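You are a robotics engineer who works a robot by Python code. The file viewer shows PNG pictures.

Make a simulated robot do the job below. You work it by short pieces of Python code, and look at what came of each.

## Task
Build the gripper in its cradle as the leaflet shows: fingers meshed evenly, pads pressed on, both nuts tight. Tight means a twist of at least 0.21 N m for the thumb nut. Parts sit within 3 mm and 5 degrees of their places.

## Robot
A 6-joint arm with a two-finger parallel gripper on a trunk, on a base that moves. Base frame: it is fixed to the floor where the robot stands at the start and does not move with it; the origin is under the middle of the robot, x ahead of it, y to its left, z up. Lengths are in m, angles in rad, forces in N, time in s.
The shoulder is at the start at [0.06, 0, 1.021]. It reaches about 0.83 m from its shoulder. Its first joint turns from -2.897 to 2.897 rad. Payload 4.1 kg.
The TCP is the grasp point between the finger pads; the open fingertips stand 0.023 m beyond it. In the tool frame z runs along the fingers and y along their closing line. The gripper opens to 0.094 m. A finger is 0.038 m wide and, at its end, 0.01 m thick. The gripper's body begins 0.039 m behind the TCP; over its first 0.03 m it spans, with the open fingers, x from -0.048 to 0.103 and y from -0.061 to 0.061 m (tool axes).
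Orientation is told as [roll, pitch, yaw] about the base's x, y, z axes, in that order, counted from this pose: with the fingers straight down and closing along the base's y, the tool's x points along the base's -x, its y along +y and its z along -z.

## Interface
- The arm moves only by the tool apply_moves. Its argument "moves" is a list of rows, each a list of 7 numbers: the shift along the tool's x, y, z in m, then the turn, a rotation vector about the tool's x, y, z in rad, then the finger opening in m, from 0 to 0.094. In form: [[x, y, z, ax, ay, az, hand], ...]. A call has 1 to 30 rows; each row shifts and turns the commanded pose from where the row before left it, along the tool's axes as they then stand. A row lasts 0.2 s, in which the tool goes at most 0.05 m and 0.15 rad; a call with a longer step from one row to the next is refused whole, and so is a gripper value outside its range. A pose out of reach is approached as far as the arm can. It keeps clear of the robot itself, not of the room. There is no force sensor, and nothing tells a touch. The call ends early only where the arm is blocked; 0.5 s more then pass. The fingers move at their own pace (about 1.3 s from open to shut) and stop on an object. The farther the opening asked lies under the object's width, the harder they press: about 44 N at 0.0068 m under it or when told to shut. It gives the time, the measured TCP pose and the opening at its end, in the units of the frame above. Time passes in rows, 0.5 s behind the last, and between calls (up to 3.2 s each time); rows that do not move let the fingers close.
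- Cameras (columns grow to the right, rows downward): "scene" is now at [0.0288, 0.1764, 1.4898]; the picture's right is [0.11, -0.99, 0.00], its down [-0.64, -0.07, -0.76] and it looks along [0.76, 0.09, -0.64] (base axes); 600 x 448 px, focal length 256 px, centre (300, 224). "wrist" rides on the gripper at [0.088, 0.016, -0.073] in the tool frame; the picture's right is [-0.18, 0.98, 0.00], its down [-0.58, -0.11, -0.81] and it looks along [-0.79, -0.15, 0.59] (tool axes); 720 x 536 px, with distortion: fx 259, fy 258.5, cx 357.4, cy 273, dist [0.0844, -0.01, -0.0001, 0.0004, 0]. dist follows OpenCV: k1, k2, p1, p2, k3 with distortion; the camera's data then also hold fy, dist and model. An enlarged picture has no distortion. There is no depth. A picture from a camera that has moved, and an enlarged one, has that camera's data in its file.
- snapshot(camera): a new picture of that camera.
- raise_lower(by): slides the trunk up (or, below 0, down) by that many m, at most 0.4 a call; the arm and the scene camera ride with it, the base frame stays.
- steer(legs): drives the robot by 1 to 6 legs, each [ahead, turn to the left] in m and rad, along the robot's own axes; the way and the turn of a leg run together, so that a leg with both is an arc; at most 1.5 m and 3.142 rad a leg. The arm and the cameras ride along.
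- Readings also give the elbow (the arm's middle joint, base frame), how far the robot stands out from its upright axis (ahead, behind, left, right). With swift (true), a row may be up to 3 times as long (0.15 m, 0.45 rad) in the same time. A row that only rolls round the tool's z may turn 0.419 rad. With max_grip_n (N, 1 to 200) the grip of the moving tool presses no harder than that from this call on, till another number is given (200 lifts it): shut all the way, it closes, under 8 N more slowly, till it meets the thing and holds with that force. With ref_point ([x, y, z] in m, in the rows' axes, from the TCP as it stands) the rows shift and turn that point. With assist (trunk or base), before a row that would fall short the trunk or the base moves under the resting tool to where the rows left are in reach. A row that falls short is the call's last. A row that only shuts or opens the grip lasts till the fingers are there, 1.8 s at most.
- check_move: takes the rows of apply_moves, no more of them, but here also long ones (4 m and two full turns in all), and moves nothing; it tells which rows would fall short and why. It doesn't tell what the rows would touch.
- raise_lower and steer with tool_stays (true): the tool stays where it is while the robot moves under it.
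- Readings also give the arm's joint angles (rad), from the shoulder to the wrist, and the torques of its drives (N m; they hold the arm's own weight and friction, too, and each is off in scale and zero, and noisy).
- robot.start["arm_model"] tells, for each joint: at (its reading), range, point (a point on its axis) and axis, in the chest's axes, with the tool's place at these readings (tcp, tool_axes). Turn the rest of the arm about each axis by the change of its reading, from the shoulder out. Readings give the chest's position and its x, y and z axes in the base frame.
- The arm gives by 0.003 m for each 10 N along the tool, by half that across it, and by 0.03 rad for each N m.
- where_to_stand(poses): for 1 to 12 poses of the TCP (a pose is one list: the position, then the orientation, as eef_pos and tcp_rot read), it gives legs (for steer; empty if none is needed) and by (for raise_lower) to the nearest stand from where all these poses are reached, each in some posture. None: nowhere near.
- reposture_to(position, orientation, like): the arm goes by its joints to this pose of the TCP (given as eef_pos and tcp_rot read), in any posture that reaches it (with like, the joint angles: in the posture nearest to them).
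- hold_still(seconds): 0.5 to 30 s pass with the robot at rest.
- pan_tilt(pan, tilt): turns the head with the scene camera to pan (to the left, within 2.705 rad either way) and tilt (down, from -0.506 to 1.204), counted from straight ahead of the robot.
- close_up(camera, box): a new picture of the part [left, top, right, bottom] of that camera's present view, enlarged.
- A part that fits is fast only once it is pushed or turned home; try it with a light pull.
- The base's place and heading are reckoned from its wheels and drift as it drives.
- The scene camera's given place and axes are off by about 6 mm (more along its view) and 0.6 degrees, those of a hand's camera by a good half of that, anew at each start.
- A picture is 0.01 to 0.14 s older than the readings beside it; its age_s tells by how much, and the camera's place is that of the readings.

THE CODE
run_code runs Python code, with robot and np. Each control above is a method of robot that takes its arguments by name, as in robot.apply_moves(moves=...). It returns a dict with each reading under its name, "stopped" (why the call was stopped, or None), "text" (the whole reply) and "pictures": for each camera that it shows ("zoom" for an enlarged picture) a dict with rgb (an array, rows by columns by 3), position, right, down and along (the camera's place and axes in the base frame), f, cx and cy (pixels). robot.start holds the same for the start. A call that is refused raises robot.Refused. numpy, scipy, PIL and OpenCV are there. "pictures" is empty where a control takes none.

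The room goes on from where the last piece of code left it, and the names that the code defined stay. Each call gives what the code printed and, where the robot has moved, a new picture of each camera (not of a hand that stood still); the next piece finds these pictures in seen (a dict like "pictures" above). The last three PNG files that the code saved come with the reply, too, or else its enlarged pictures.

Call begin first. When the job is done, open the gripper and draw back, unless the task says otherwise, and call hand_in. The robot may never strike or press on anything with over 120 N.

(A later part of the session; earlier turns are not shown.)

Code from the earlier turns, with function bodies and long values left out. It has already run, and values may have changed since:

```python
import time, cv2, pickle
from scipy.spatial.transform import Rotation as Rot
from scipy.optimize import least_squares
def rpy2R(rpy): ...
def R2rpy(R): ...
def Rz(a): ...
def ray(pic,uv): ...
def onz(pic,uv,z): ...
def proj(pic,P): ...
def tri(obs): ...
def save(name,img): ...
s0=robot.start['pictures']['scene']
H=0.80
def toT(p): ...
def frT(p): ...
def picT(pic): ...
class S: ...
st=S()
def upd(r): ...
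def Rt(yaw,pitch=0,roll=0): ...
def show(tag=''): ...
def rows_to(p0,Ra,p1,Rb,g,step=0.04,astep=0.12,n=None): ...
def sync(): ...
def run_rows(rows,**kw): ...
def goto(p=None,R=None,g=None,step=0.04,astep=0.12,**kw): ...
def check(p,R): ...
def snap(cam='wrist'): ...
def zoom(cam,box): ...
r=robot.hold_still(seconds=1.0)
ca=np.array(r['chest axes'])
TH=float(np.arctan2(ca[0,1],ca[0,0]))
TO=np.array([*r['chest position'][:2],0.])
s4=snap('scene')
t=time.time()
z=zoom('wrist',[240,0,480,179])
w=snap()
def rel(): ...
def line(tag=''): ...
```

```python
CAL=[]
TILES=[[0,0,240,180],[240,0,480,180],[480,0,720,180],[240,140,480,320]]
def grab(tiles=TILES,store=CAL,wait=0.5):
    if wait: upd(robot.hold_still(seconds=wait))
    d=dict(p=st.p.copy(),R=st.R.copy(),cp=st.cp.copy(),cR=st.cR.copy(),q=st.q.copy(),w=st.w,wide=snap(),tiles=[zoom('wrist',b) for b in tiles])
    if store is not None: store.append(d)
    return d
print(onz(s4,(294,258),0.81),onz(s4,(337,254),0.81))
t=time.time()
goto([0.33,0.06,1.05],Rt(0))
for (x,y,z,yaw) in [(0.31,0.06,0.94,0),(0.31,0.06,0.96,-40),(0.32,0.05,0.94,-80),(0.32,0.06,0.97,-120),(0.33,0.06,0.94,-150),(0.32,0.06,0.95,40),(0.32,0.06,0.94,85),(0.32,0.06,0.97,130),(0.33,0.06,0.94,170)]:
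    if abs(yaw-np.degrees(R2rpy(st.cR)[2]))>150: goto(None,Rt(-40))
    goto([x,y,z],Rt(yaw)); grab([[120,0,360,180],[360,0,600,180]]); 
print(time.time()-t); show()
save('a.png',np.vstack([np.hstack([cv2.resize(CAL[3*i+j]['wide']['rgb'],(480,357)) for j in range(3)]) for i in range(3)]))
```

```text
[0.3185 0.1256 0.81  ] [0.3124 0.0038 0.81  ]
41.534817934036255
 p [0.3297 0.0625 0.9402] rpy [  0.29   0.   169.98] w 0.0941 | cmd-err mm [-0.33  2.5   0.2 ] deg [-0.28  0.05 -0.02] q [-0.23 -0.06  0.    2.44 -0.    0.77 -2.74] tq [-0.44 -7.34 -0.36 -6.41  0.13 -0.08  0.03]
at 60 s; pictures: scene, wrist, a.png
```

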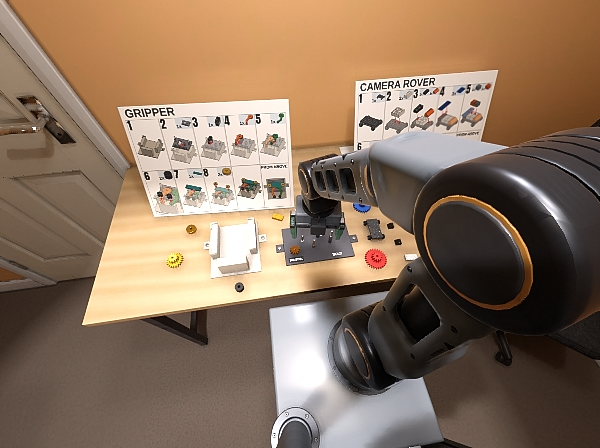

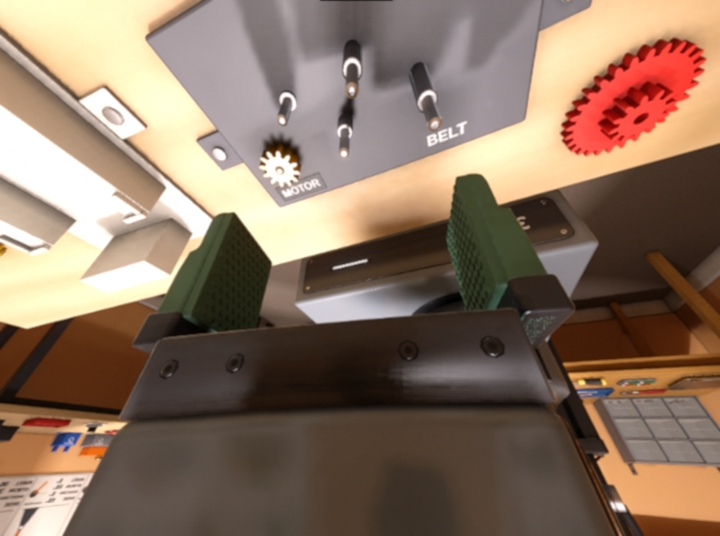

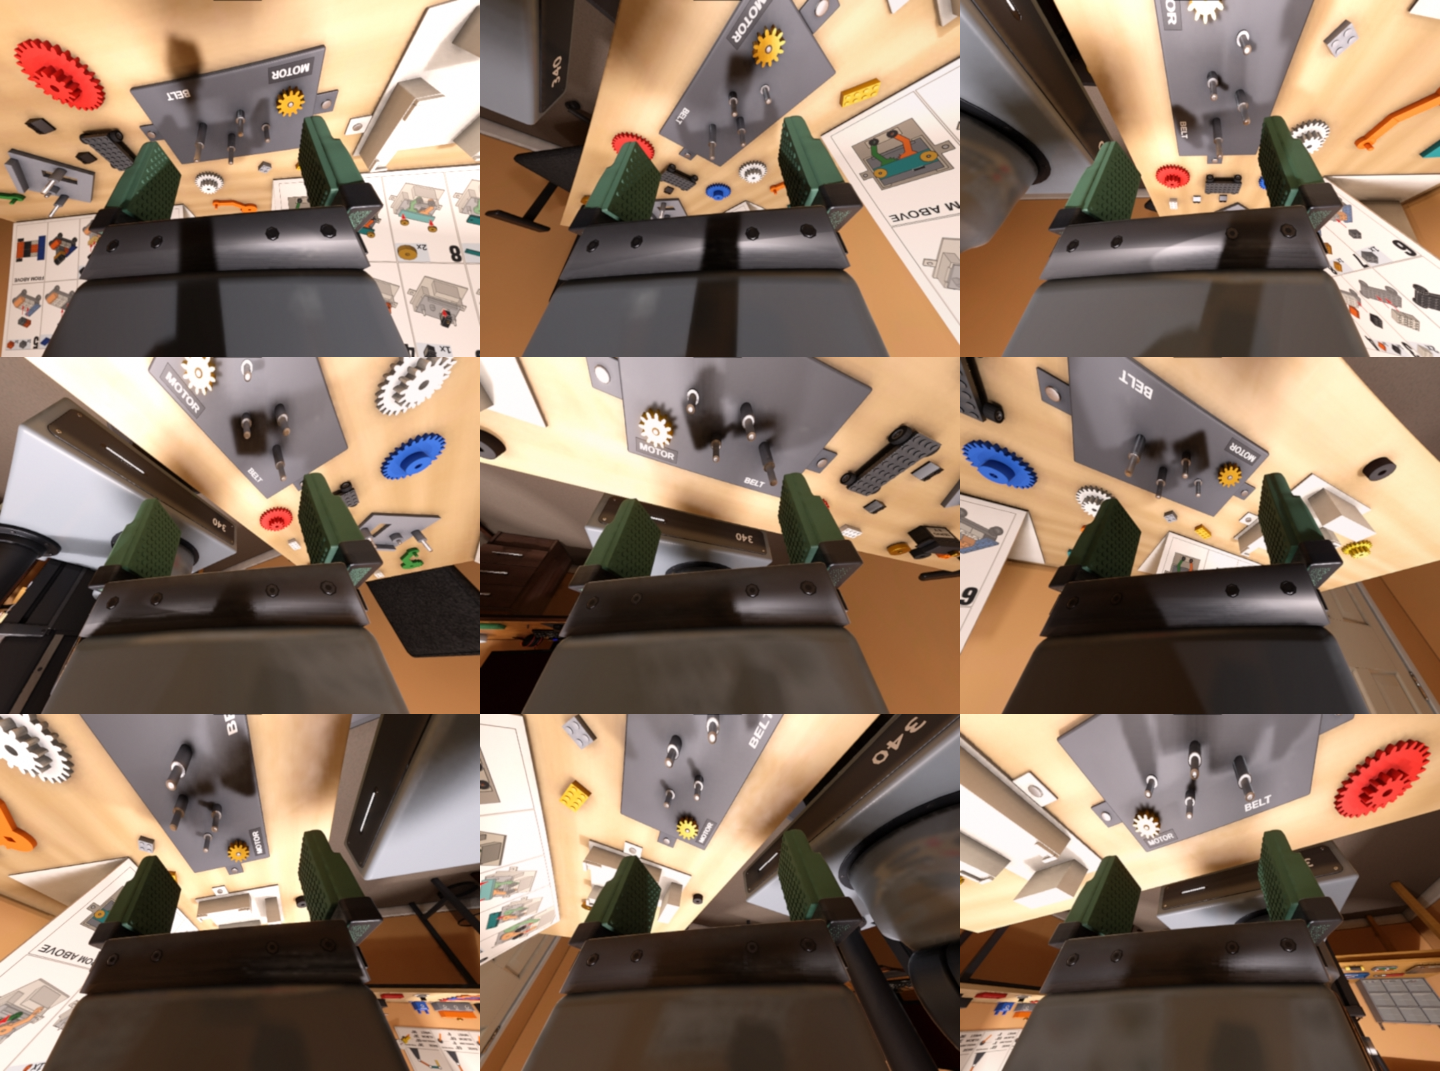

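```python
def ortho(pic,c,half,res,ax=None):
    # image up = +x (ahead), image right = -y
    c=np.asarray(c,float); half=np.broadcast_to(half,2)
    ex,ey=(np.array([0,-1.,0]),np.array([-1.,0,0])) if ax is None else ax
    nu,nv=int(round(half[0]/res)),int(round(half[1]/res))
    U,V=np.meshgrid(np.arange(-nu,nu+1)*res,np.arange(-nv,nv+1)*res)
    Pw=c+U[...,None]*ex+V[...,None]*ey
    uv=proj(pic,Pw.reshape(-1,3)).reshape(*U.shape,2).astype(np.float32)
    h,w_=pic['rgb'].shape[:2]
    uv=uv-PIXOFF
    m=(uv[...,0]>=0)&(uv[...,0]<=w_-1)&(uv[...,1]>=0)&(uv[...,1]<=h-1)&(((Pw-pic['position'])@pic['along'])>0)
    im=cv2.remap(pic['rgb'],uv[...,0],uv[...,1],cv2.INTER_CUBIC)
    im[~m]=0
    return im,m
PIXOFF=np.float32(0.5)
def ortho_multi(d,c,half,res,ax=None):
    im,m=ortho(d['wide'],c,half,res,ax)
    for t in d['tiles']:
        a,b=ortho(t,c,half,res,ax); im[b]=a[b]
    return im
ims=[ortho_multi(d,[0.33,0.065,0.808],(0.1,0.06),0.0004) for d in CAL]
save('a.png',np.vstack([np.hstack(ims[3*i:3*i+3]) for i in range(3)]))
for d in CAL:
    w=d['wide']; print((d['cR'].T@(w['position']-d['cp'])*1000).round(2),(d['R'].T@(w['position']-d['p'])*1000).round(2),np.degrees(Rot.from_matrix(d['cR'].T@np.c_[w['right'],w['down'],w['along']]).as_rotvec()).round(2),np.degrees(Rot.from_matrix(d['R'].T@np.c_[w['right'],w['down'],w['along']]).as_rotvec()).round(2))
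```

```text
[ 87.24  16.5  -74.1 ] [ 85.99  17.26 -73.01] [-38.78 -46.95  92.17] [-38.76 -46.8   92.27]
[ 87.83  17.39 -72.6 ] [ 86.69  18.07 -71.92] [-39.15 -46.58  92.28] [-38.9  -46.58  92.35]
[ 89.08  16.42 -73.6 ] [ 88.14  16.69 -72.17] [-38.87 -46.79  92.29] [-38.76 -46.92  92.32]
[ 88.62  16.07 -74.5 ] [ 87.96  16.41 -72.54] [-38.95 -46.75  92.55] [-38.87 -46.62  92.26]
[ 89.76  16.2  -72.2 ] [ 87.77  17.76 -70.96] [-39.24 -46.86  92.09] [-39.08 -46.86  92.16]
[ 86.21  17.48 -70.9 ] [ 86.54  16.3  -72.36] [-38.96 -47.04  92.47] [-38.9  -46.8   92.26]
[ 85.92  14.88 -74.4 ] [ 87.39  14.5  -73.26] [-38.58 -46.74  92.31] [-38.76 -46.65  92.38]
[ 87.37  14.48 -73.8 ] [ 86.81  15.55 -71.66] [-38.9  -46.83  92.46] [-38.79 -46.64  92.37]
[ 86.84  14.66 -73.  ] [ 87.61  17.39 -72.71] [-38.89 -46.43  92.43] [-38.69 -46.64  92.27]
at 60 s; pictures: a.png
```

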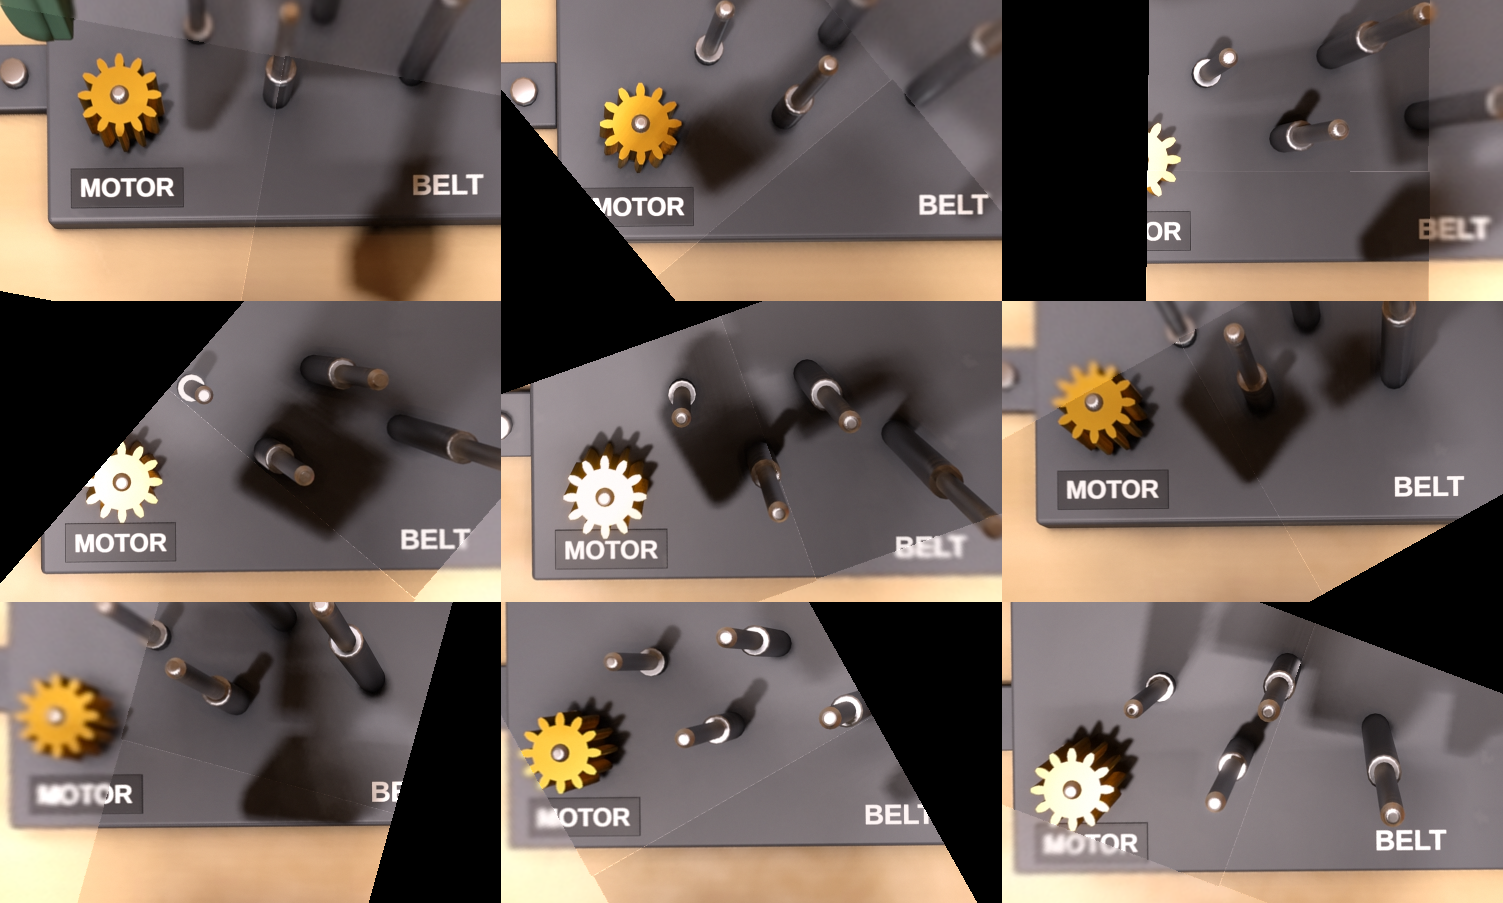

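```python
def boxat(pic,P,wpx=120):
    u,v=proj(pic,P)[0]; hp=wpx*0.745
    Hh,Ww=pic['rgb'].shape[:2]
    if u<0 or u>Ww or v<0 or v>Hh: return None
    l=np.clip(u-wpx/2,0,Ww-wpx); t=np.clip(v-hp/2,0,Hh-hp)
    return [round(l),round(t),round(l+wpx),round(t+hp)]
def grabP(Ps,wpx=150,store=CAL,wait=0.5):
    d=grab([],store,wait)
    for P_ in Ps:
        b=boxat(d['wide'],P_,wpx)
        if b is not None: d['tiles'].append(zoom('wrist',b))
    return d
LM=[np.array([0.313,0.115,0.81]),np.array([0.313,-0.018,0.81])]
def yawto(yaw):
    y0=st.yaw
    while abs(yaw-y0)>120:
        y0+=np.sign(yaw-y0)*120; goto(None,Rt(y0))
    st.yaw=yaw
st.yaw=170
t=time.time()
for (x,y,z,yaw,pi,ro) in [(0.30,0.05,1.02,160,0,0),(0.30,0.07,1.0,140,15,0),(0.31,0.02,0.98,100,0,0),(0.32,-0.02,1.0,70,-15,10),(0.30,0.03,0.97,25,0,-20),(0.28,0.05,0.95,0,-25,0),(0.29,0.05,1.03,0,0,0),(0.29,0.05,0.96,-10,15,0),(0.30,0.08,0.97,-30,0,20),(0.31,0.12,1.0,-70,0,0),(0.31,0.11,0.99,-100,-20,0),(0.30,0.08,1.0,-140,0,-15)]:
    yawto(yaw); 
    c=check([x,y,z],Rt(yaw,pi,ro))
    if not c.startswith('every'): print(c); continue
    goto([x,y,z],Rt(yaw,pi,ro)); grabP(LM)
print(time.time()-t); show()
ims=[ortho_multi(d,[0.32,0.05,0.808],(0.1,0.04),0.0004) for d in CAL[9:]]
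while len(ims)%3: ims.append(ims[0]*0)
save('a.png',np.vstack([np.hstack(ims[3*i:3*i+3]) for i in range(len(ims)//3)]))
```

```text
would fall short: row 1 (row 1: joint 3 at its end (1 is at the shoulder); short by 0.034 m and 0.628 rad; the last pose is in reach with the trunk moved by -0.45 m; with assist the robot looks for a place from which the rows are in reach)
would fall short: row 1 (row 1: joint 3 at its end (1 is at the shoulder); short by 0.006 m and 0.122 rad; the last pose is in reach with the trunk moved by -0.05 m; with assist the robot looks for a place from which the rows are in reach)
43.70132255554199
 p [0.2994 0.0795 0.9999] rpy [ -14.78    0.17 -140.18] w 0.0941 | cmd-err mm [-0.58 -0.45 -0.1 ] deg [-0.06 -0.27 -0.18] q [-0.16 -0.2   0.    2.38  0.25  1.1   2.48] tq [-0.37 -5.08 -0.5  -7.39  0.32  0.13 -0.02]
at 80 s; pictures: scene, wrist, a.png
```

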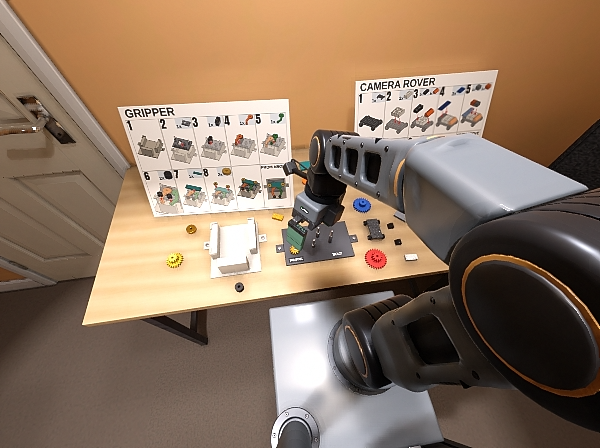

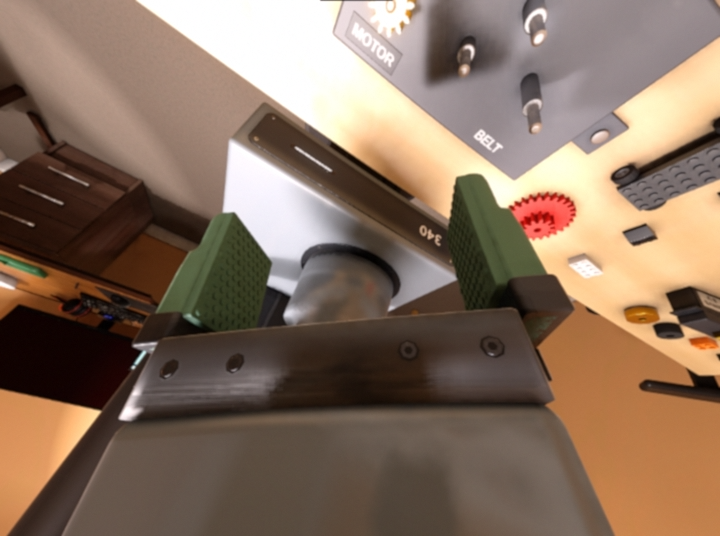

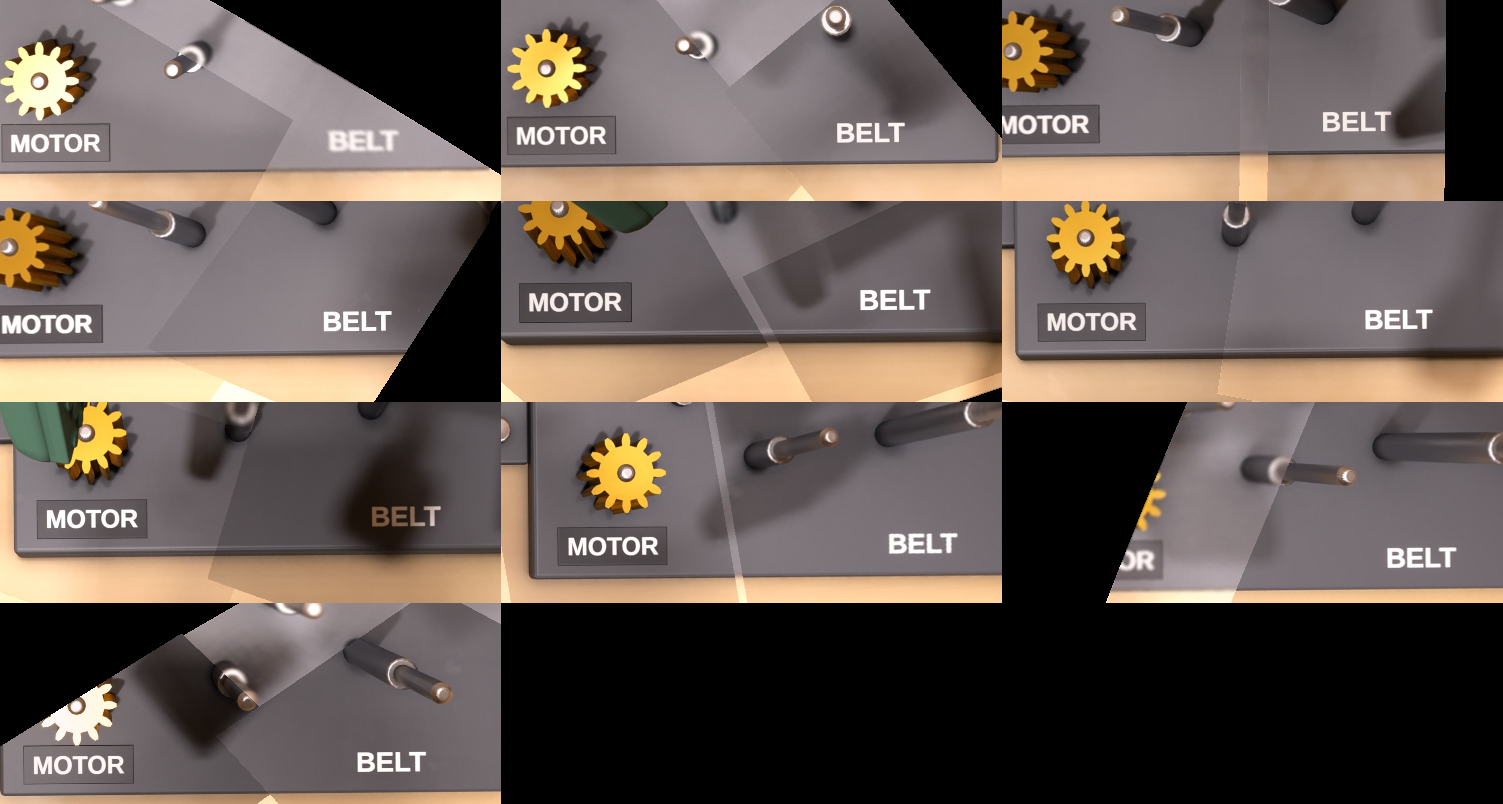

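```python
def Rc_of(pic): return np.c_[pic['right'],pic['down'],pic['along']]
def corr(pic,he):
    Rc=Rc_of(pic); U,_,Vt=np.linalg.svd(Rc); Rc=U@Vt
    q=dict(pic); q['position']=pic['position']+Rc@he[:3]
    Rn=Rc@Rot.from_rotvec(he[3:6]).as_matrix()
    q['right'],q['down'],q['along']=Rn.T
    return q
def gray(im): return cv2.cvtColor(im,cv2.COLOR_RGB2GRAY).astype(np.float32)
def hp(g): return (g-cv2.GaussianBlur(g,(0,0),8))
def match(img,tpl):
    s=cv2.matchTemplate(img,tpl,cv2.TM_CCOEFF_NORMED); j,i=np.unravel_index(np.argmax(s),s.shape)
    if not(0<i<s.shape[1]-1 and 0<j<s.shape[0]-1): return None,0
    di=0.5*(s[j,i-1]-s[j,i+1])/(s[j,i-1]-2*s[j,i]+s[j,i+1]); dj=0.5*(s[j-1,i]-s[j+1,i])/(s[j-1,i]-2*s[j,i]+s[j+1,i])
    return np.array([i+di-(s.shape[1]-1)/2,j+dj-(s.shape[0]-1)/2]),s[j,i]
RES=0.0002
def observe(he,X,search,halfs,ref=0):
    obs=[]
    for k,(Xk,hf) in enumerate(zip(X,halfs)):
        best=None
        for t in CAL[ref]['tiles']:
            a,m=ortho(corr(t,he),Xk,hf,RES)
            if m.all(): best=a
        tpl=hp(gray(best))
        for i,d in enumerate(CAL):
            for t in d['tiles']:
                tc=corr(t,he)
                a,m=ortho(tc,Xk,np.array(hf)+search,RES)
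                if m.mean()<0.3: continue
                sh,sc=match(hp(gray(a)),tpl)
                if sh is None or sc<0.75: continue
                Pw=Xk+RES*np.array([-sh[1],-sh[0],0])
                if not ortho(tc,Pw,hf,RES)[1].all(): continue
                obs.append((i,k,t,proj(tc,Pw)[0],sc))
    return obs
def solve(obs,he,X,posefn=None):
    def f(v):
        he=v[:6];X=v[6:].reshape(-1,3);r=[]
        for i,k,t,uv,sc in obs:
            tt=t if posefn is None else posefn(i,t)
            o,d=ray(corr(tt,he),uv); r.append(np.cross(X[k]-o,d)*1000)
        return np.r_[np.concatenate(r),he[:3]*1000/4*0.3,np.degrees(he[3:])/0.4*0.3]
    s=least_squares(f,np.r_[he,np.ravel(X)],loss='soft_l1',x_scale=0.001)
    return s.x[:6],s.x[6:].reshape(-1,3),f(s.x)[:-6].reshape(-1,3)
he=np.zeros(6); X=np.array([[0.3148,0.1142,0.808],[0.316,-0.0138,0.808]]); halfs=[(0.020,0.0055),(0.015,0.0055)]
for it,sr in enumerate([0.03,0.008,0.005]):
    obs=observe(he,X,sr,halfs); he,X,res=solve(obs,he,X)
    print(len(obs),he[:3]*1000,np.degrees(he[3:]),X,np.sqrt((res**2).sum(1).mean()))
for o,r_ in zip(obs,res): print(o[0],o[1],round(float(o[4]),2),r_.round(2))
```

```text
21 [ 4.5945 -4.3182  0.7372] [-0.561  -0.0379 -0.0533] [[0.3055 0.1141 0.8276]
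 [0.3064 0.0007 0.8275]] 0.8986163202045071
25 [ 4.921  -4.7745  0.5636] [-0.692  -0.1039 -0.0269] [[0.3056 0.1141 0.8278]
 [0.3062 0.0012 0.8277]] 0.8737736539048588
25 [ 4.9236 -4.763   0.5602] [-0.6899 -0.1042 -0.0272] [[0.3058 0.114  0.8278]
 [0.3062 0.0014 0.8277]] 0.8743633576793789
0 0 1.0 [0.09 0.15 0.07]
3 0 0.99 [ 0.49  0.56 -0.22]
4 0 0.97 [-0.8  -0.5   0.43]
5 0 0.96 [-0.52  0.72  0.17]
9 0 0.97 [ 0.34 -0.16 -0.17]
10 0 0.96 [0.21 0.23 0.07]
11 0 0.95 [ 1.29 -0.25 -0.21]
12 0 0.96 [-0.67  0.54  0.48]
13 0 0.97 [-0.51 -0.92 -0.64]
14 0 0.98 [0.45 0.53 0.25]
15 0 0.99 [-0.06 -0.77 -0.13]
16 0 0.97 [ 0.04 -0.7   0.28]
18 0 0.97 [-0.08  0.34  0.04]
0 1 1.0 [-0.16 -0.04 -0.06]
5 1 0.94 [ 0.24  0.86 -0.  ]
8 1 0.95 [-0.11  0.03  0.06]
10 1 0.96 [-0.04 -0.03  0.01]
11 1 0.93 [ 0.85 -0.35 -0.11]
12 1 0.96 [-0.93  1.02  0.42]
13 1 0.95 [-0.83 -1.18 -0.25]
14 1 0.97 [0.88 0.48 0.21]
15 1 0.95 [-0.42 -0.96  0.21]
16 1 0.96 [-0.56 -0.57  0.49]
17 1 0.97 [ 0.95  0.22 -0.46]
18 1 0.96 [ 0.13  0.13 -0.11]
at 80 s; pictures: none, as the robot has not moved
```

```python
yawto(0); goto([0.31,0.06,0.95],Rt(0))
TST=[]
LM=[X[0].copy(),X[1].copy()]
for d in [[0,0,0],[0,1,0],[0,1,0],[0,1,0],[0,-1,0],[0,-1,0],[1,0,0],[1,0,0],[-1,0,0],[0,0,-1],[0,0,-1],[0,0,-5],[0,0,-5],[0,0,12],[0,0.4,0],[0,0.4,0]]:
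    goto(st.cp+np.array(d)/1000); grabP(LM,store=TST,wait=0)
tpls=[hp(gray(ortho(corr(TST[0]['tiles'][k],he),X[k],halfs[k],RES)[0])) for k in range(2)]
d0=TST[0]
def cmdpose(d,t,d0=d0):
    q=dict(t); q['position']=d0['wide']['position']+d['cp']-d0['cp']
    for k in ('right','down','along'): q[k]=d0['wide'][k]
    return q
for d in TST:
    out=[]
    for mode in (0,1):
        for k in range(2):
            t=d['tiles'][k] if mode==0 else cmdpose(d,d['tiles'][k])
            a,m=ortho(corr(t,he),X[k],np.array(halfs[k])+0.004,RES); sh,sc=match(hp(gray(a)),tpls[k]); out.append((-sh[::-1]*RES*1000).round(2))
    print(((d['cp']-d0['cp'])*1000).round(1),'cam-cmd',((d['wide']['position']-d0['wide']['position']-d['cp']+d0['cp'])*1000).round(1),'eef-cmd',((d['p']-d['cp'])*1000).round(1),'res cam',out[0],out[1],'res cmd',out[2],out[3])
```

```text
[0. 0. 0.] cam-cmd [0. 0. 0.] eef-cmd [-0.4  1.8  1.3] res cam [-0. -0.] [ 0. -0.] res cmd [-0. -0.] [ 0. -0.]
[0. 1. 0.] cam-cmd [ 0.8 -2.4  0.9] eef-cmd [0.6 1.6 0.9] res cam [ 0.74 -2.36] [ 0.86 -2.84] res cmd [-0.16 -0.07] [-0.1  -0.06]
[0. 2. 0.] cam-cmd [ 0.8 -3.4  0.9] eef-cmd [0.7 0.6 0.9] res cam [ 0.72 -2.34] [ 0.84 -2.83] res cmd [-0.18  0.93] [-0.11  0.93]
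[0. 3. 0.] cam-cmd [ 0.4 -1.1 -1.1] eef-cmd [1.  0.8 0.5] res cam [-0.44  0.06] [-0.23  0.74] res cmd [-0.29  0.87] [-0.2   0.83]
[0. 2. 0.] cam-cmd [-0.4 -1.7 -0.1] eef-cmd [1.2 1.7 0.7] res cam [-0.14 -0.38] [-0.24 -0.38] res cmd [-0.11  0.81] [-0.02  0.75]
[0. 1. 0.] cam-cmd [-0.9 -1.9 -0.3] eef-cmd [-0.   0.6 -0.4] res cam [-0.95 -1.05] [-0.81 -0.98] res cmd [0.12 0.75] [0.21 0.62]
[1. 1. 0.] cam-cmd [-2.  -1.9 -0.3] eef-cmd [-1.   0.6 -0.4] res cam [-1.02 -1.03] [-0.88 -0.96] res cmd [1.12 0.76] [1.21 0.63]
[2. 1. 0.] cam-cmd [ 0.2 -0.7 -0.6] eef-cmd [0.8 2.  0.5] res cam [ 1.4  -0.93] [ 1.41 -0.81] res cmd [ 0.97 -0.12] [ 1.05 -0.26]
[1. 1. 0.] cam-cmd [-1.  -1.7  0. ] eef-cmd [ 0.6  0.6 -0.1] res cam [-0.91 -0.78] [-0.77 -0.92] res cmd [0.13 0.76] [0.22 0.59]
[ 1.  1. -1.] cam-cmd [-1.5 -1.1 -0.2] eef-cmd [-2.1  1.8 -0.2] res cam [-0.45 -0.4 ] [-0.52 -0.4 ] res cmd [1.25 0.58] [1.34 0.38]
[ 1.  1. -2.] cam-cmd [-1.5 -1.1  0.8] eef-cmd [-2.1  1.8  0.8] res cam [-0.47 -0.4 ] [-0.54 -0.42] res cmd [0.8  0.39] [0.88 0.78]
[ 1.  1. -7.] cam-cmd [-1.  -0.9  1. ] eef-cmd [0.6 0.3 0.4] res cam [0.17 0.49] [ 0.3  -0.39] res cmd [0.89 0.66] [1.  0.3]
[  1.   1. -12.] cam-cmd [-0.9 -0.4  0.3] eef-cmd [-0.5  0.7 -0.3] res cam [0.06 0.34] [0.18 0.07] res cmd [0.9  0.52] [0.99 0.39]
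[1. 1. 0.] cam-cmd [-0.5 -0.9  0.5] eef-cmd [ 0.   1.6 -0.2] res cam [ 0.52 -0.61] [ 0.58 -1.18] res cmd [0.75 0.3 ] [0.83 0.06]
[1.  1.4 0. ] cam-cmd [-0.6 -1.2  0.5] eef-cmd [-0.1  1.1 -0.3] res cam [ 0.55 -0.53] [ 0.61 -1.1 ] res cmd [0.89 0.75] [0.98 0.49]
[1.  1.8 0. ] cam-cmd [ 0.4 -0.9  1.6] eef-cmd [0.9 1.5 1.2] res cam [ 1.06 -0.14] [ 1.3  -1.46] res cmd [-0.07  0.31] [ 0.01 -0.03]
at 93 s; pictures: scene, wrist, 254_zoom.png, 257_zoom.png, 258_zoom.png
```

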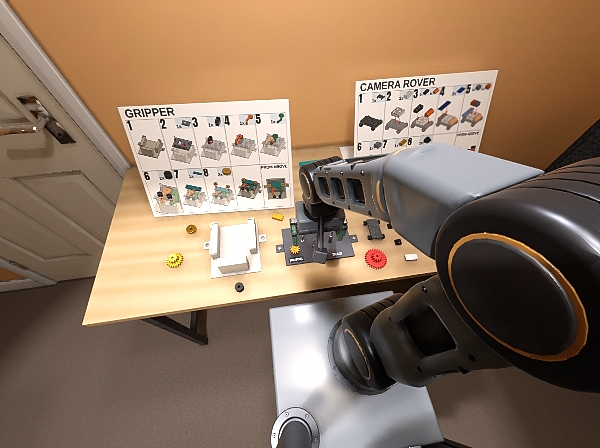

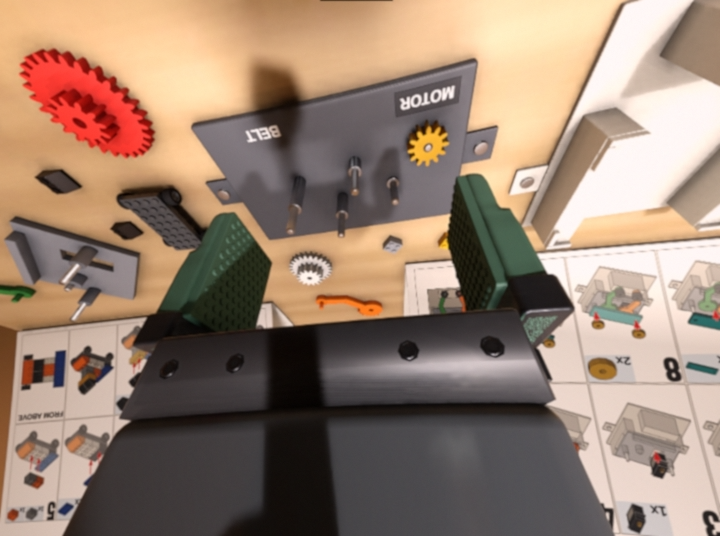

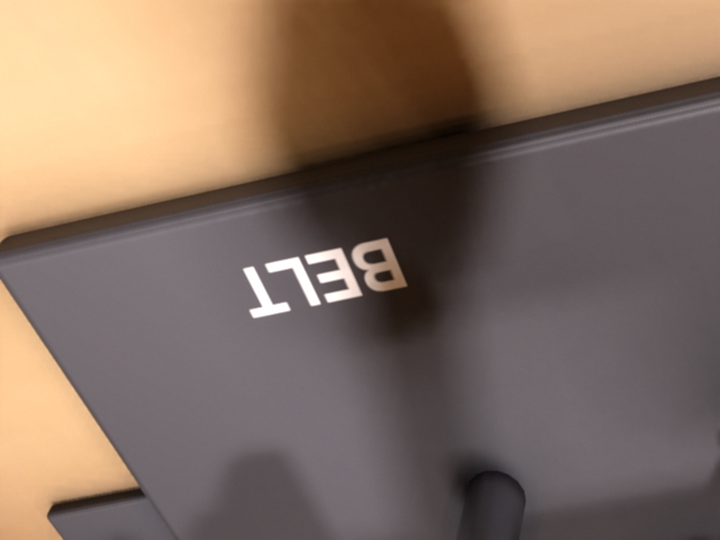

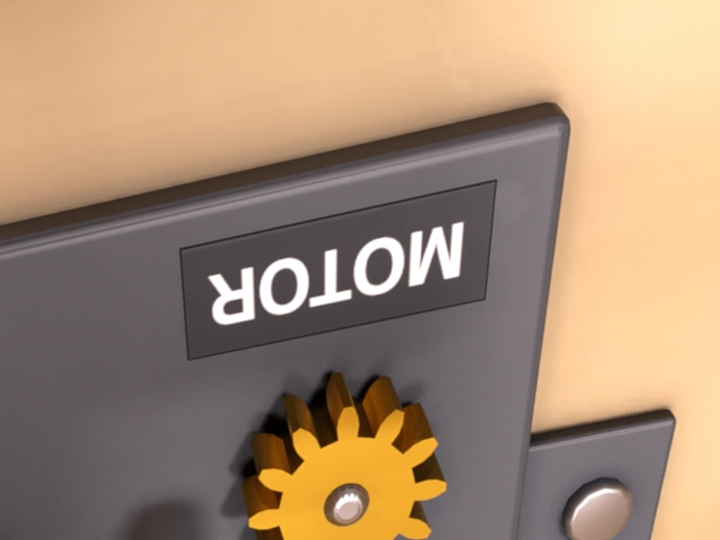

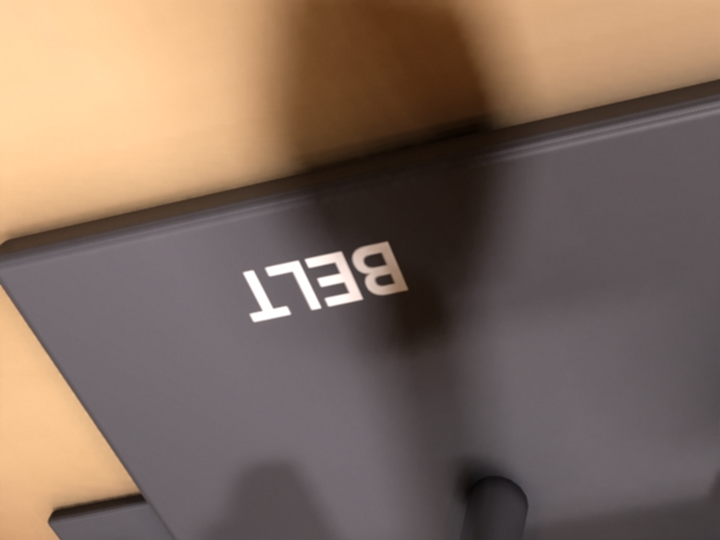

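```python
D=CAL+TST[:1]
def fG(v,D=D):
    G=Rot.from_rotvec(v[3:6]).as_matrix(); Rm=Rot.from_rotvec(v[9:12]).as_matrix(); r=[]
    c0=np.array([0.33,0,1.0])
    for d in D:
        p=G@(d['cp']-c0)+c0+v[:3]; R=G@d['cR']
        r.append(np.r_[(d['p']-p)*1000,Rot.from_matrix(d['R']@R.T).as_rotvec()*400,(d['wide']['position']-p-R@v[6:9])*1000,Rot.from_matrix(Rc_of(d['wide'])@(R@Rm).T).as_rotvec()*400])
    return np.array(r)
v0=np.r_[np.zeros(6),0.087,0.016,-0.072,np.radians([-38.9,-46.8,92.3])]
s=least_squares(lambda v:fG(v).ravel(),v0,x_scale=0.001); vG=s.x
print(vG[:3]*1000,np.degrees(vG[3:6]),vG[6:9]*1000,np.degrees(vG[9:]))
rr=fG(vG); print(rr.round(1)); print(rr.std(0))
print('corr eef/cam',[np.corrcoef(rr[:,i],rr[:,6+i])[0,1].round(2) for i in range(6)])
```

```text
[0.5324 0.8803 1.0329] [-0.0286 -0.0694  0.0482] [ 87.4064  16.3965 -72.1795] [-38.8732 -46.7778  92.33  ]
[[-1.6 -1.7  0.3 -0.6 -0.3 -0.2 -0.3 -0.7  1.1 -1.3  0.1  0. ]
 [-1.5 -0.6 -0.1  0.  -0.9  0.3 -0.1  0.2 -0.5  1.1 -1.   0.8]
 [-0.7  0.1  0.4  0.3 -0.3  0.4 -0.7  0.8  0.5  0.1  0.7 -0.1]
 [-0.8 -0.   1.1 -0.9  0.2 -2.4 -0.1  0.3  1.3 -0.5 -0.4 -1.5]
 [ 0.3  1.2  0.4 -0.5  1.   0.2  1.5  0.4 -1.1 -1.2  2.2  1.2]
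 [-0.7  0.1 -2.2  1.  -0.4 -2.2 -0.3  0.8 -2.2  1.  -0.7 -1.8]
 [-0.6  0.6  0.1 -0.3 -0.7 -0.4  1.1  0.5  1.2 -1.4 -0.4 -0.4]
 [ 0.7 -0.3  1.4  1.1  1.3 -1.3  0.9  0.3  0.5  0.2  0.9 -1.2]
 [-0.9  1.7 -0.8 -1.8  0.8 -0.5 -0.8  0.9 -0.3 -1.6 -0.6  0.1]
 [ 0.2 -1.7 -0.3  0.4 -0.   0.5  0.5 -1.   0.2  0.1 -0.6  0.7]
 [ 0.8  0.3  0.7  1.4 -1.1  0.6  0.2  0.2  0.6  0.  -1.6  0.6]
 [-0.   0.6 -0.4  0.7  0.2 -0.3  1.4  0.4 -0.4  1.2  0.9 -0.1]
 [ 0.8  0.4 -0.1  1.1  0.4  1.2  0.3 -0.7 -0.8 -0.1  0.6  0.9]
 [-0.2 -0.3  0.3 -0.2 -2.4  0.5  1.2 -1.2  0.4 -0.7 -2.8  0.8]
 [-0.2  0.   0.  -0.2  0.9 -1.   0.5  1.9 -1.2 -0.9  1.6 -0.3]
 [-1.8 -2.2  0.4  0.4 -0.7  1.6  0.9 -0.8  1.   0.2 -0.3  0.8]
 [-0.5 -0.1  0.9 -1.3  1.2  2.1  0.8  0.2  0.5 -0.5 -0.   1.8]
 [-0.9  0.6 -0.9  0.2  0.1 -0.3  0.5  0.4 -0.8 -0.3 -0.1 -0. ]
 [-1.  -1.3 -1.1 -0.2 -1.4 -1.6  0.7 -2.1 -0.5  1.  -1.  -1.4]
 [-1.   0.9  0.3  1.4  1.7  1.   1.2  1.3 -0.2  1.1  1.2  0.1]]
[0.7535 0.9713 0.8014 0.8531 0.9869 1.1584 0.6549 0.9045 0.8996 0.868  1.122  0.9434]
corr eef/cam [np.float64(0.27), np.float64(0.64), np.float64(0.72), np.float64(0.65), np.float64(0.8), np.float64(0.91)]
at 93 s; pictures: none, as the robot has not moved
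```

```python
Gm=Rot.from_rotvec(vG[3:6]).as_matrix(); c0=np.array([0.33,0,1.0])
def Gfix(p,R): return Gm@(p-c0)+c0+vG[:3], Gm@R
for d in CAL+TST: d['cp'],d['cR']=Gfix(d['cp'],d['cR'])
st.cp,st.cR=Gfix(st.cp,st.cR)
MP0=vG[6:9].copy(); MR0=Rot.from_rotvec(vG[9:12]).as_matrix()
def fuse(d,wp=(0.45,0.275,0.275),wr=(0.3,0.35,0.35)):
    Rcam=Rot.from_matrix(Rc_of(d['wide'])).as_matrix()@MR0.T
    R=Rot.from_matrix([d['cR'],d['R'],Rcam]).mean(weights=wr).as_matrix()
    p=wp[0]*d['cp']+wp[1]*d['p']+wp[2]*(d['wide']['position']-Rcam@MP0)
    return p,R
def setpose(t,p,R):
    q=dict(t); q['position']=p+R@MP0; q['right'],q['down'],q['along']=(R@MR0).T; return q
for wp,wr in [((1,0,0),(1,0,0)),((0,1,0),(0,1,0)),((0,0,1),(0,0,1)),((0.45,0.275,0.275),(0.3,0.35,0.35)),((0.6,0.2,0.2),(0.2,0.4,0.4)),((0.33,0.33,0.34),(0.1,0.45,0.45))]:
    F=[fuse(d,wp,wr) for d in CAL]
    h2,X2,res=solve(obs,he,X,lambda i,t:setpose(t,*F[i]))
    print(wp,wr,((MP0+MR0@h2[:3])*1000).round(2),np.degrees(h2[3:]).round(2),X2.ravel(),np.sqrt((res**2).sum(1).mean()).round(3))
goto([0.31,0.06,1.0],Rt(0),g=0.03); upd(robot.hold_still(seconds=1.0)); show()
fz=grab([[270,160,450,295]],store=None)
save('a.png',cv2.resize(fz['tiles'][0]['rgb'],None,fx=2,fy=2,interpolation=cv2.INTER_CUBIC))
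```

```text
(1, 0, 0) (1, 0, 0) [ 88.77  19.78 -69.36] [-0.34  0.1   0.45] [0.3054 0.1148 0.8269 0.3053 0.0011 0.8264] 0.743
(0, 1, 0) (0, 1, 0) [ 84.49  21.19 -69.29] [ 0.24  0.18 -0.39] [0.3044 0.1134 0.829  0.3055 0.0021 0.8289] 0.676
(0, 0, 1) (0, 0, 1) [ 88.82  21.67 -68.01] [-0.69 -0.1  -0.03] [0.3058 0.114  0.8278 0.3062 0.0014 0.8277] 0.874
(0.45, 0.275, 0.275) (0.3, 0.35, 0.35) [ 87.58  20.64 -68.94] [-0.3   0.07  0.1 ] [0.3052 0.1141 0.828  0.3056 0.0015 0.8276] 0.399
(0.6, 0.2, 0.2) (0.2, 0.4, 0.4) [ 87.88  20.17 -69.05] [-0.34  0.11  0.24] [0.3053 0.1142 0.8283 0.3056 0.0015 0.8278] 0.406
(0.33, 0.33, 0.34) (0.1, 0.45, 0.45) [ 87.35  20.73 -68.87] [-0.29  0.08  0.03] [0.3052 0.114  0.8284 0.3057 0.0016 0.828 ] 0.405
 p [0.3083 0.0597 0.9986] rpy [0.17 0.17 0.14] w 0.0301 | cmd-err mm [-1.71 -0.28 -1.4 ] deg [0.17 0.17 0.14] q [-0.24 -0.26  0.    2.42  0.    0.99  0.23] tq [-0.39 -4.97  0.01 -7.68  0.15 -0.08 -0.02]
at 96 s; pictures: scene, wrist, a.png
```

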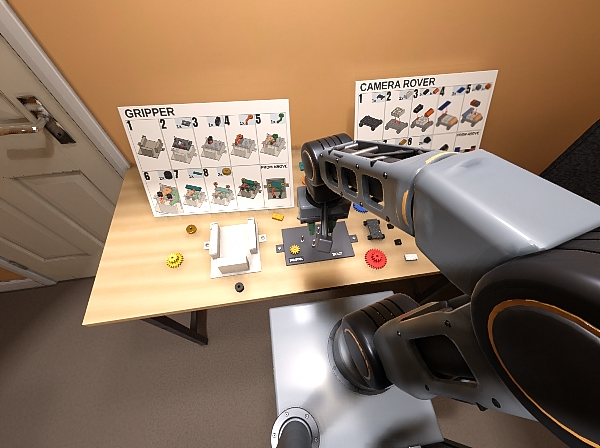

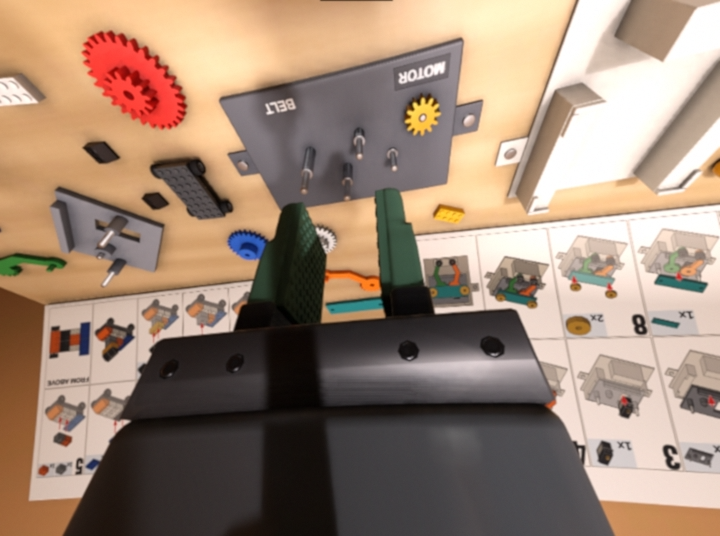

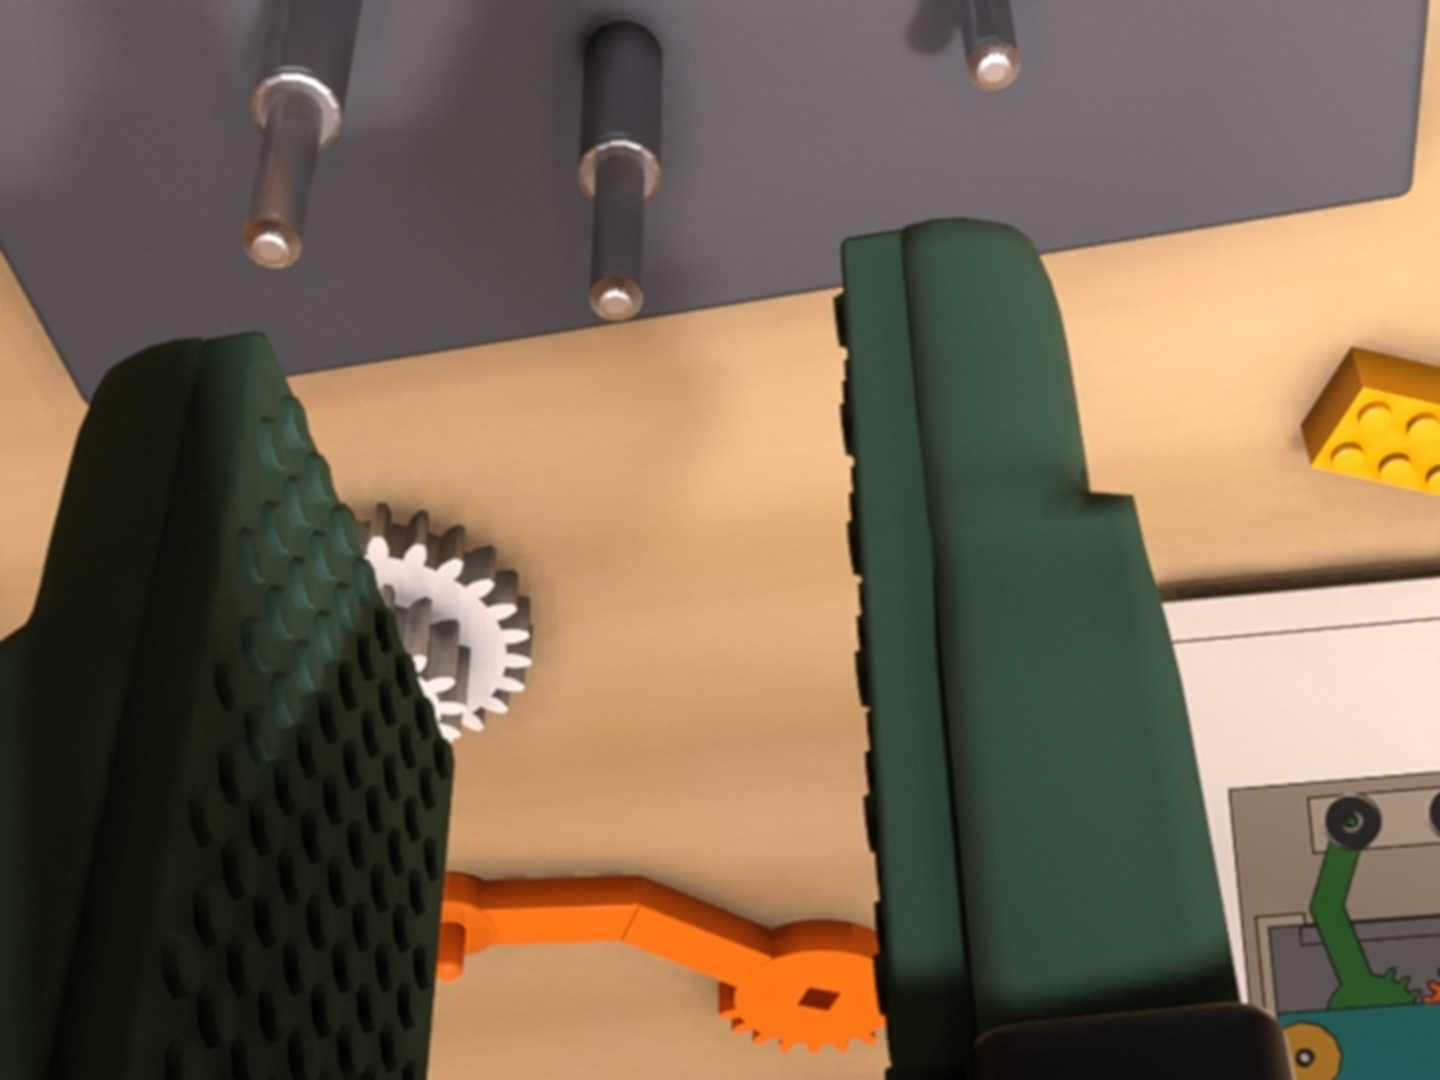

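```python
F=[fuse(d) for d in CAL]
h2,X2,res=solve(obs,he,X,lambda i,t:setpose(t,*F[i]))
MP=MP0+MR0@h2[:3]; MR=MR0@Rot.from_rotvec(h2[3:]).as_matrix()
def attool(t,p=np.zeros(3),R=np.eye(3)):
    q=dict(t); q['position']=p+R@MP; q['right'],q['down'],q['along']=(R@MR).T; return q
goto(g=0.094); goto([0.36,0.2,1.0],Rt(30)); upd(robot.hold_still(seconds=1.0)); show()
fo=grab([[130,200,310,335],[410,165,620,322]],store=None)
def grid(im,c2,res,step=0.005,col=(255,255,0),ax=(1,1)):
    im=im.copy(); h,w_=im.shape[:2]
    for k in range(-200,200):
        u=(k*step-c2[0])*ax[0]/res+(w_-1)/2; v=(k*step-c2[1])*ax[1]/res+(h-1)/2
        if 0<=u<w_:
            cv2.line(im,(int(round(u)),0),(int(round(u)),12),col,1); cv2.putText(im,'%d'%round(k*step*1000),(int(u)-10,24),0,0.35,col,1)
        if 0<=v<h:
            cv2.line(im,(0,int(round(v))),(12,int(round(v))),col,1); cv2.putText(im,'%d'%round(k*step*1000),(14,int(v)+4),0,0.35,col,1)
    return im
ims=[]
for t,sg in zip(fo['tiles'],(-1,1)):
    a,m=ortho(attool(t),[0,sg*0.0475,0.0],(0.028,0.03),0.0001,(np.array([1.,0,0]),np.array([0,0,1.])))
    a=(255*(a/255.)**0.55).astype(np.uint8)
    ims.append(grid(a,(0,0),0.0001))
save('a.png',np.hstack(ims))
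```

```text
p [0.3613 0.2009 0.9969] rpy [ 0.06  0.17 29.76] w 0.0938 | cmd-err mm [ 1.34  0.91 -3.1 ] deg [-0.04  0.18 -0.24] q [-0.59  0.08  0.    2.08  0.    0.99  0.07] tq [-0.32 -9.85 -0.41 -7.53  0.12 -0.01 -0.03]
at 100 s; pictures: scene, wrist, a.png
```

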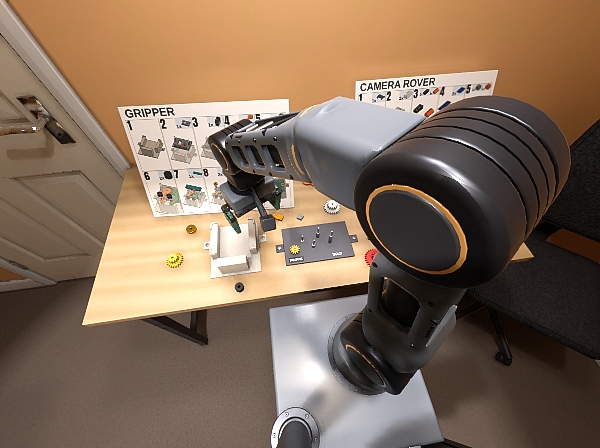

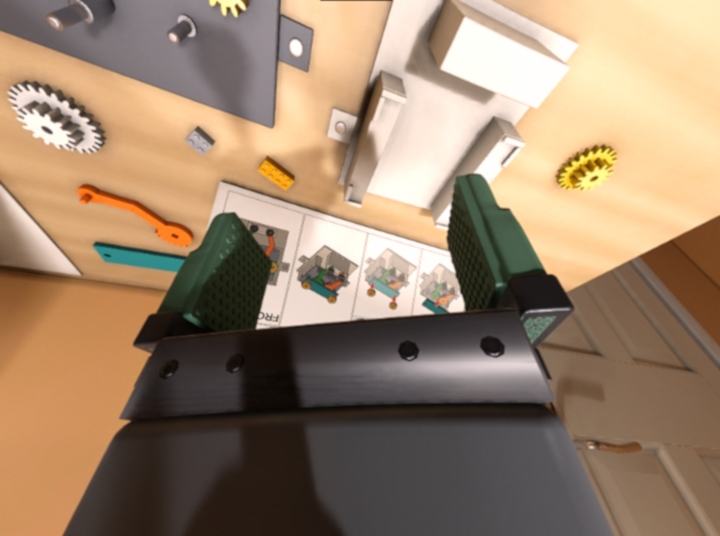

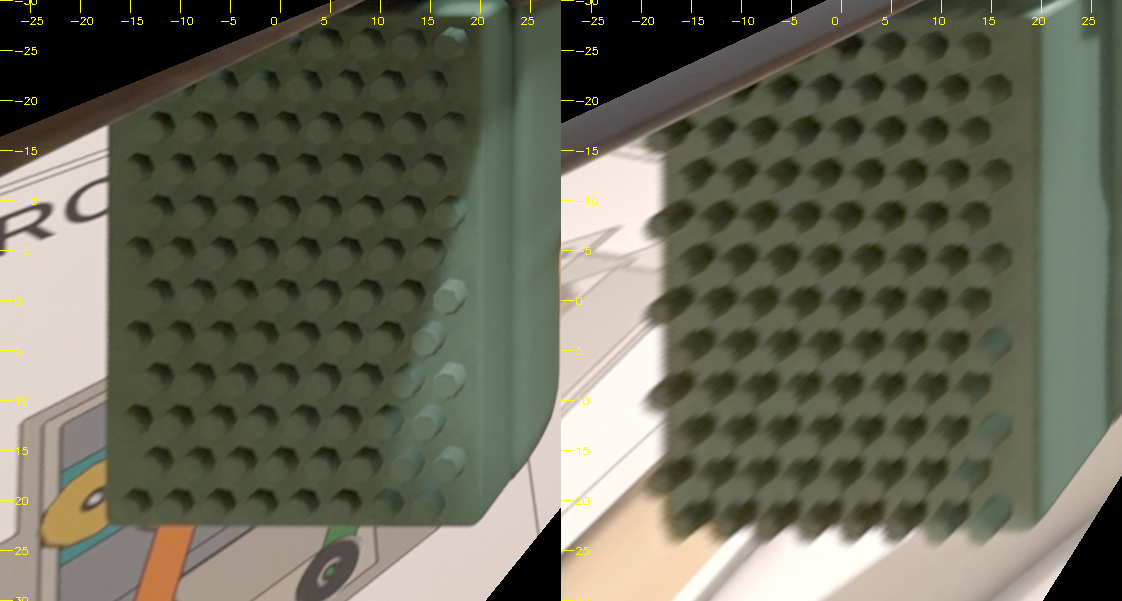

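```python
def fin(d):
    p,R=fuse(d); d['fp'],d['fR']=p,R
    d['W']=attool(d['wide'],p,R); d['T']=[attool(t,p,R) for t in d['tiles']]
    return d
LOG=[]
def view(Ps=[],wpx=130,boxes=[],wait=0.5):
    d=fin(grab([],LOG,wait))
    for P_ in Ps:
        b=boxat(d['W'],P_,wpx)
        if b is not None: d['tiles'].append(zoom('wrist',b))
    for b in boxes: d['tiles'].append(zoom('wrist',b))
    return fin(d)
st.yaw=0
print(check([0.44,0.19,0.97],Rt(0,-25)))
goto([0.44,0.19,0.97],Rt(0,-25)); v1=view(); show()
```

```text
every row is in reach
 p [0.4406 0.191  0.9678] rpy [ -0.   -24.75   0.03] w 0.0938 | cmd-err mm [ 0.56  1.04 -2.2 ] deg [-0.    0.25  0.03] q [-0.56  0.15  0.    2.14 -0.45  0.52  0.91] tq [ -0.19 -11.63  -0.37  -7.28   0.    -0.31  -0.02]
at 102 s; pictures: scene, wrist
```

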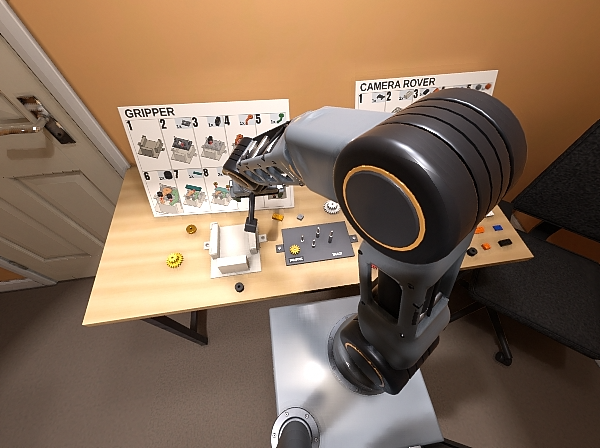

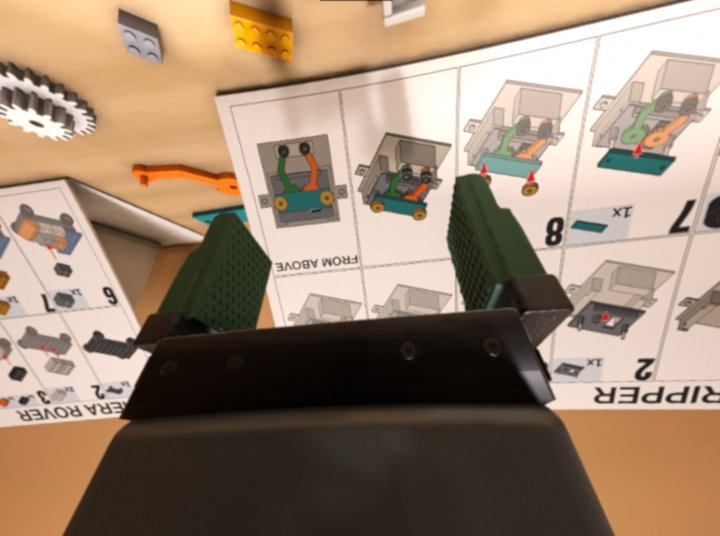

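```python
v1=view(boxes=[[225,110,375,240],[340,110,470,235]],wait=0)
# leaflet plane from corners
Lbr,e1=tri([(v1['W'],(217,95)),(fin(fo)['W'],(219,181))]); print(Lbr,e1)
save('a.png',np.hstack([cv2.resize(t['rgb'][::-1,::-1],(760,660)) for t in v1['tiles']]))
goto([0.44,0.28,1.07],Rt(0,-30)); v2=view(); show()
```

```text
[0.4905 0.0908 0.8137] [0.0006186880082204318, 0.000618688008220443]
 p [0.4394 0.2818 1.0686] rpy [ -0.06 -30.08   0.08] w 0.0938 | cmd-err mm [-0.56  1.75 -1.4 ] deg [-0.05 -0.08  0.05] q [-0.77  0.15  0.    1.84 -0.49  0.83  1.04] tq [  0.06 -12.31  -0.19  -8.43  -0.22  -0.39  -0.01]
at 104 s; pictures: scene, wrist, a.png
```

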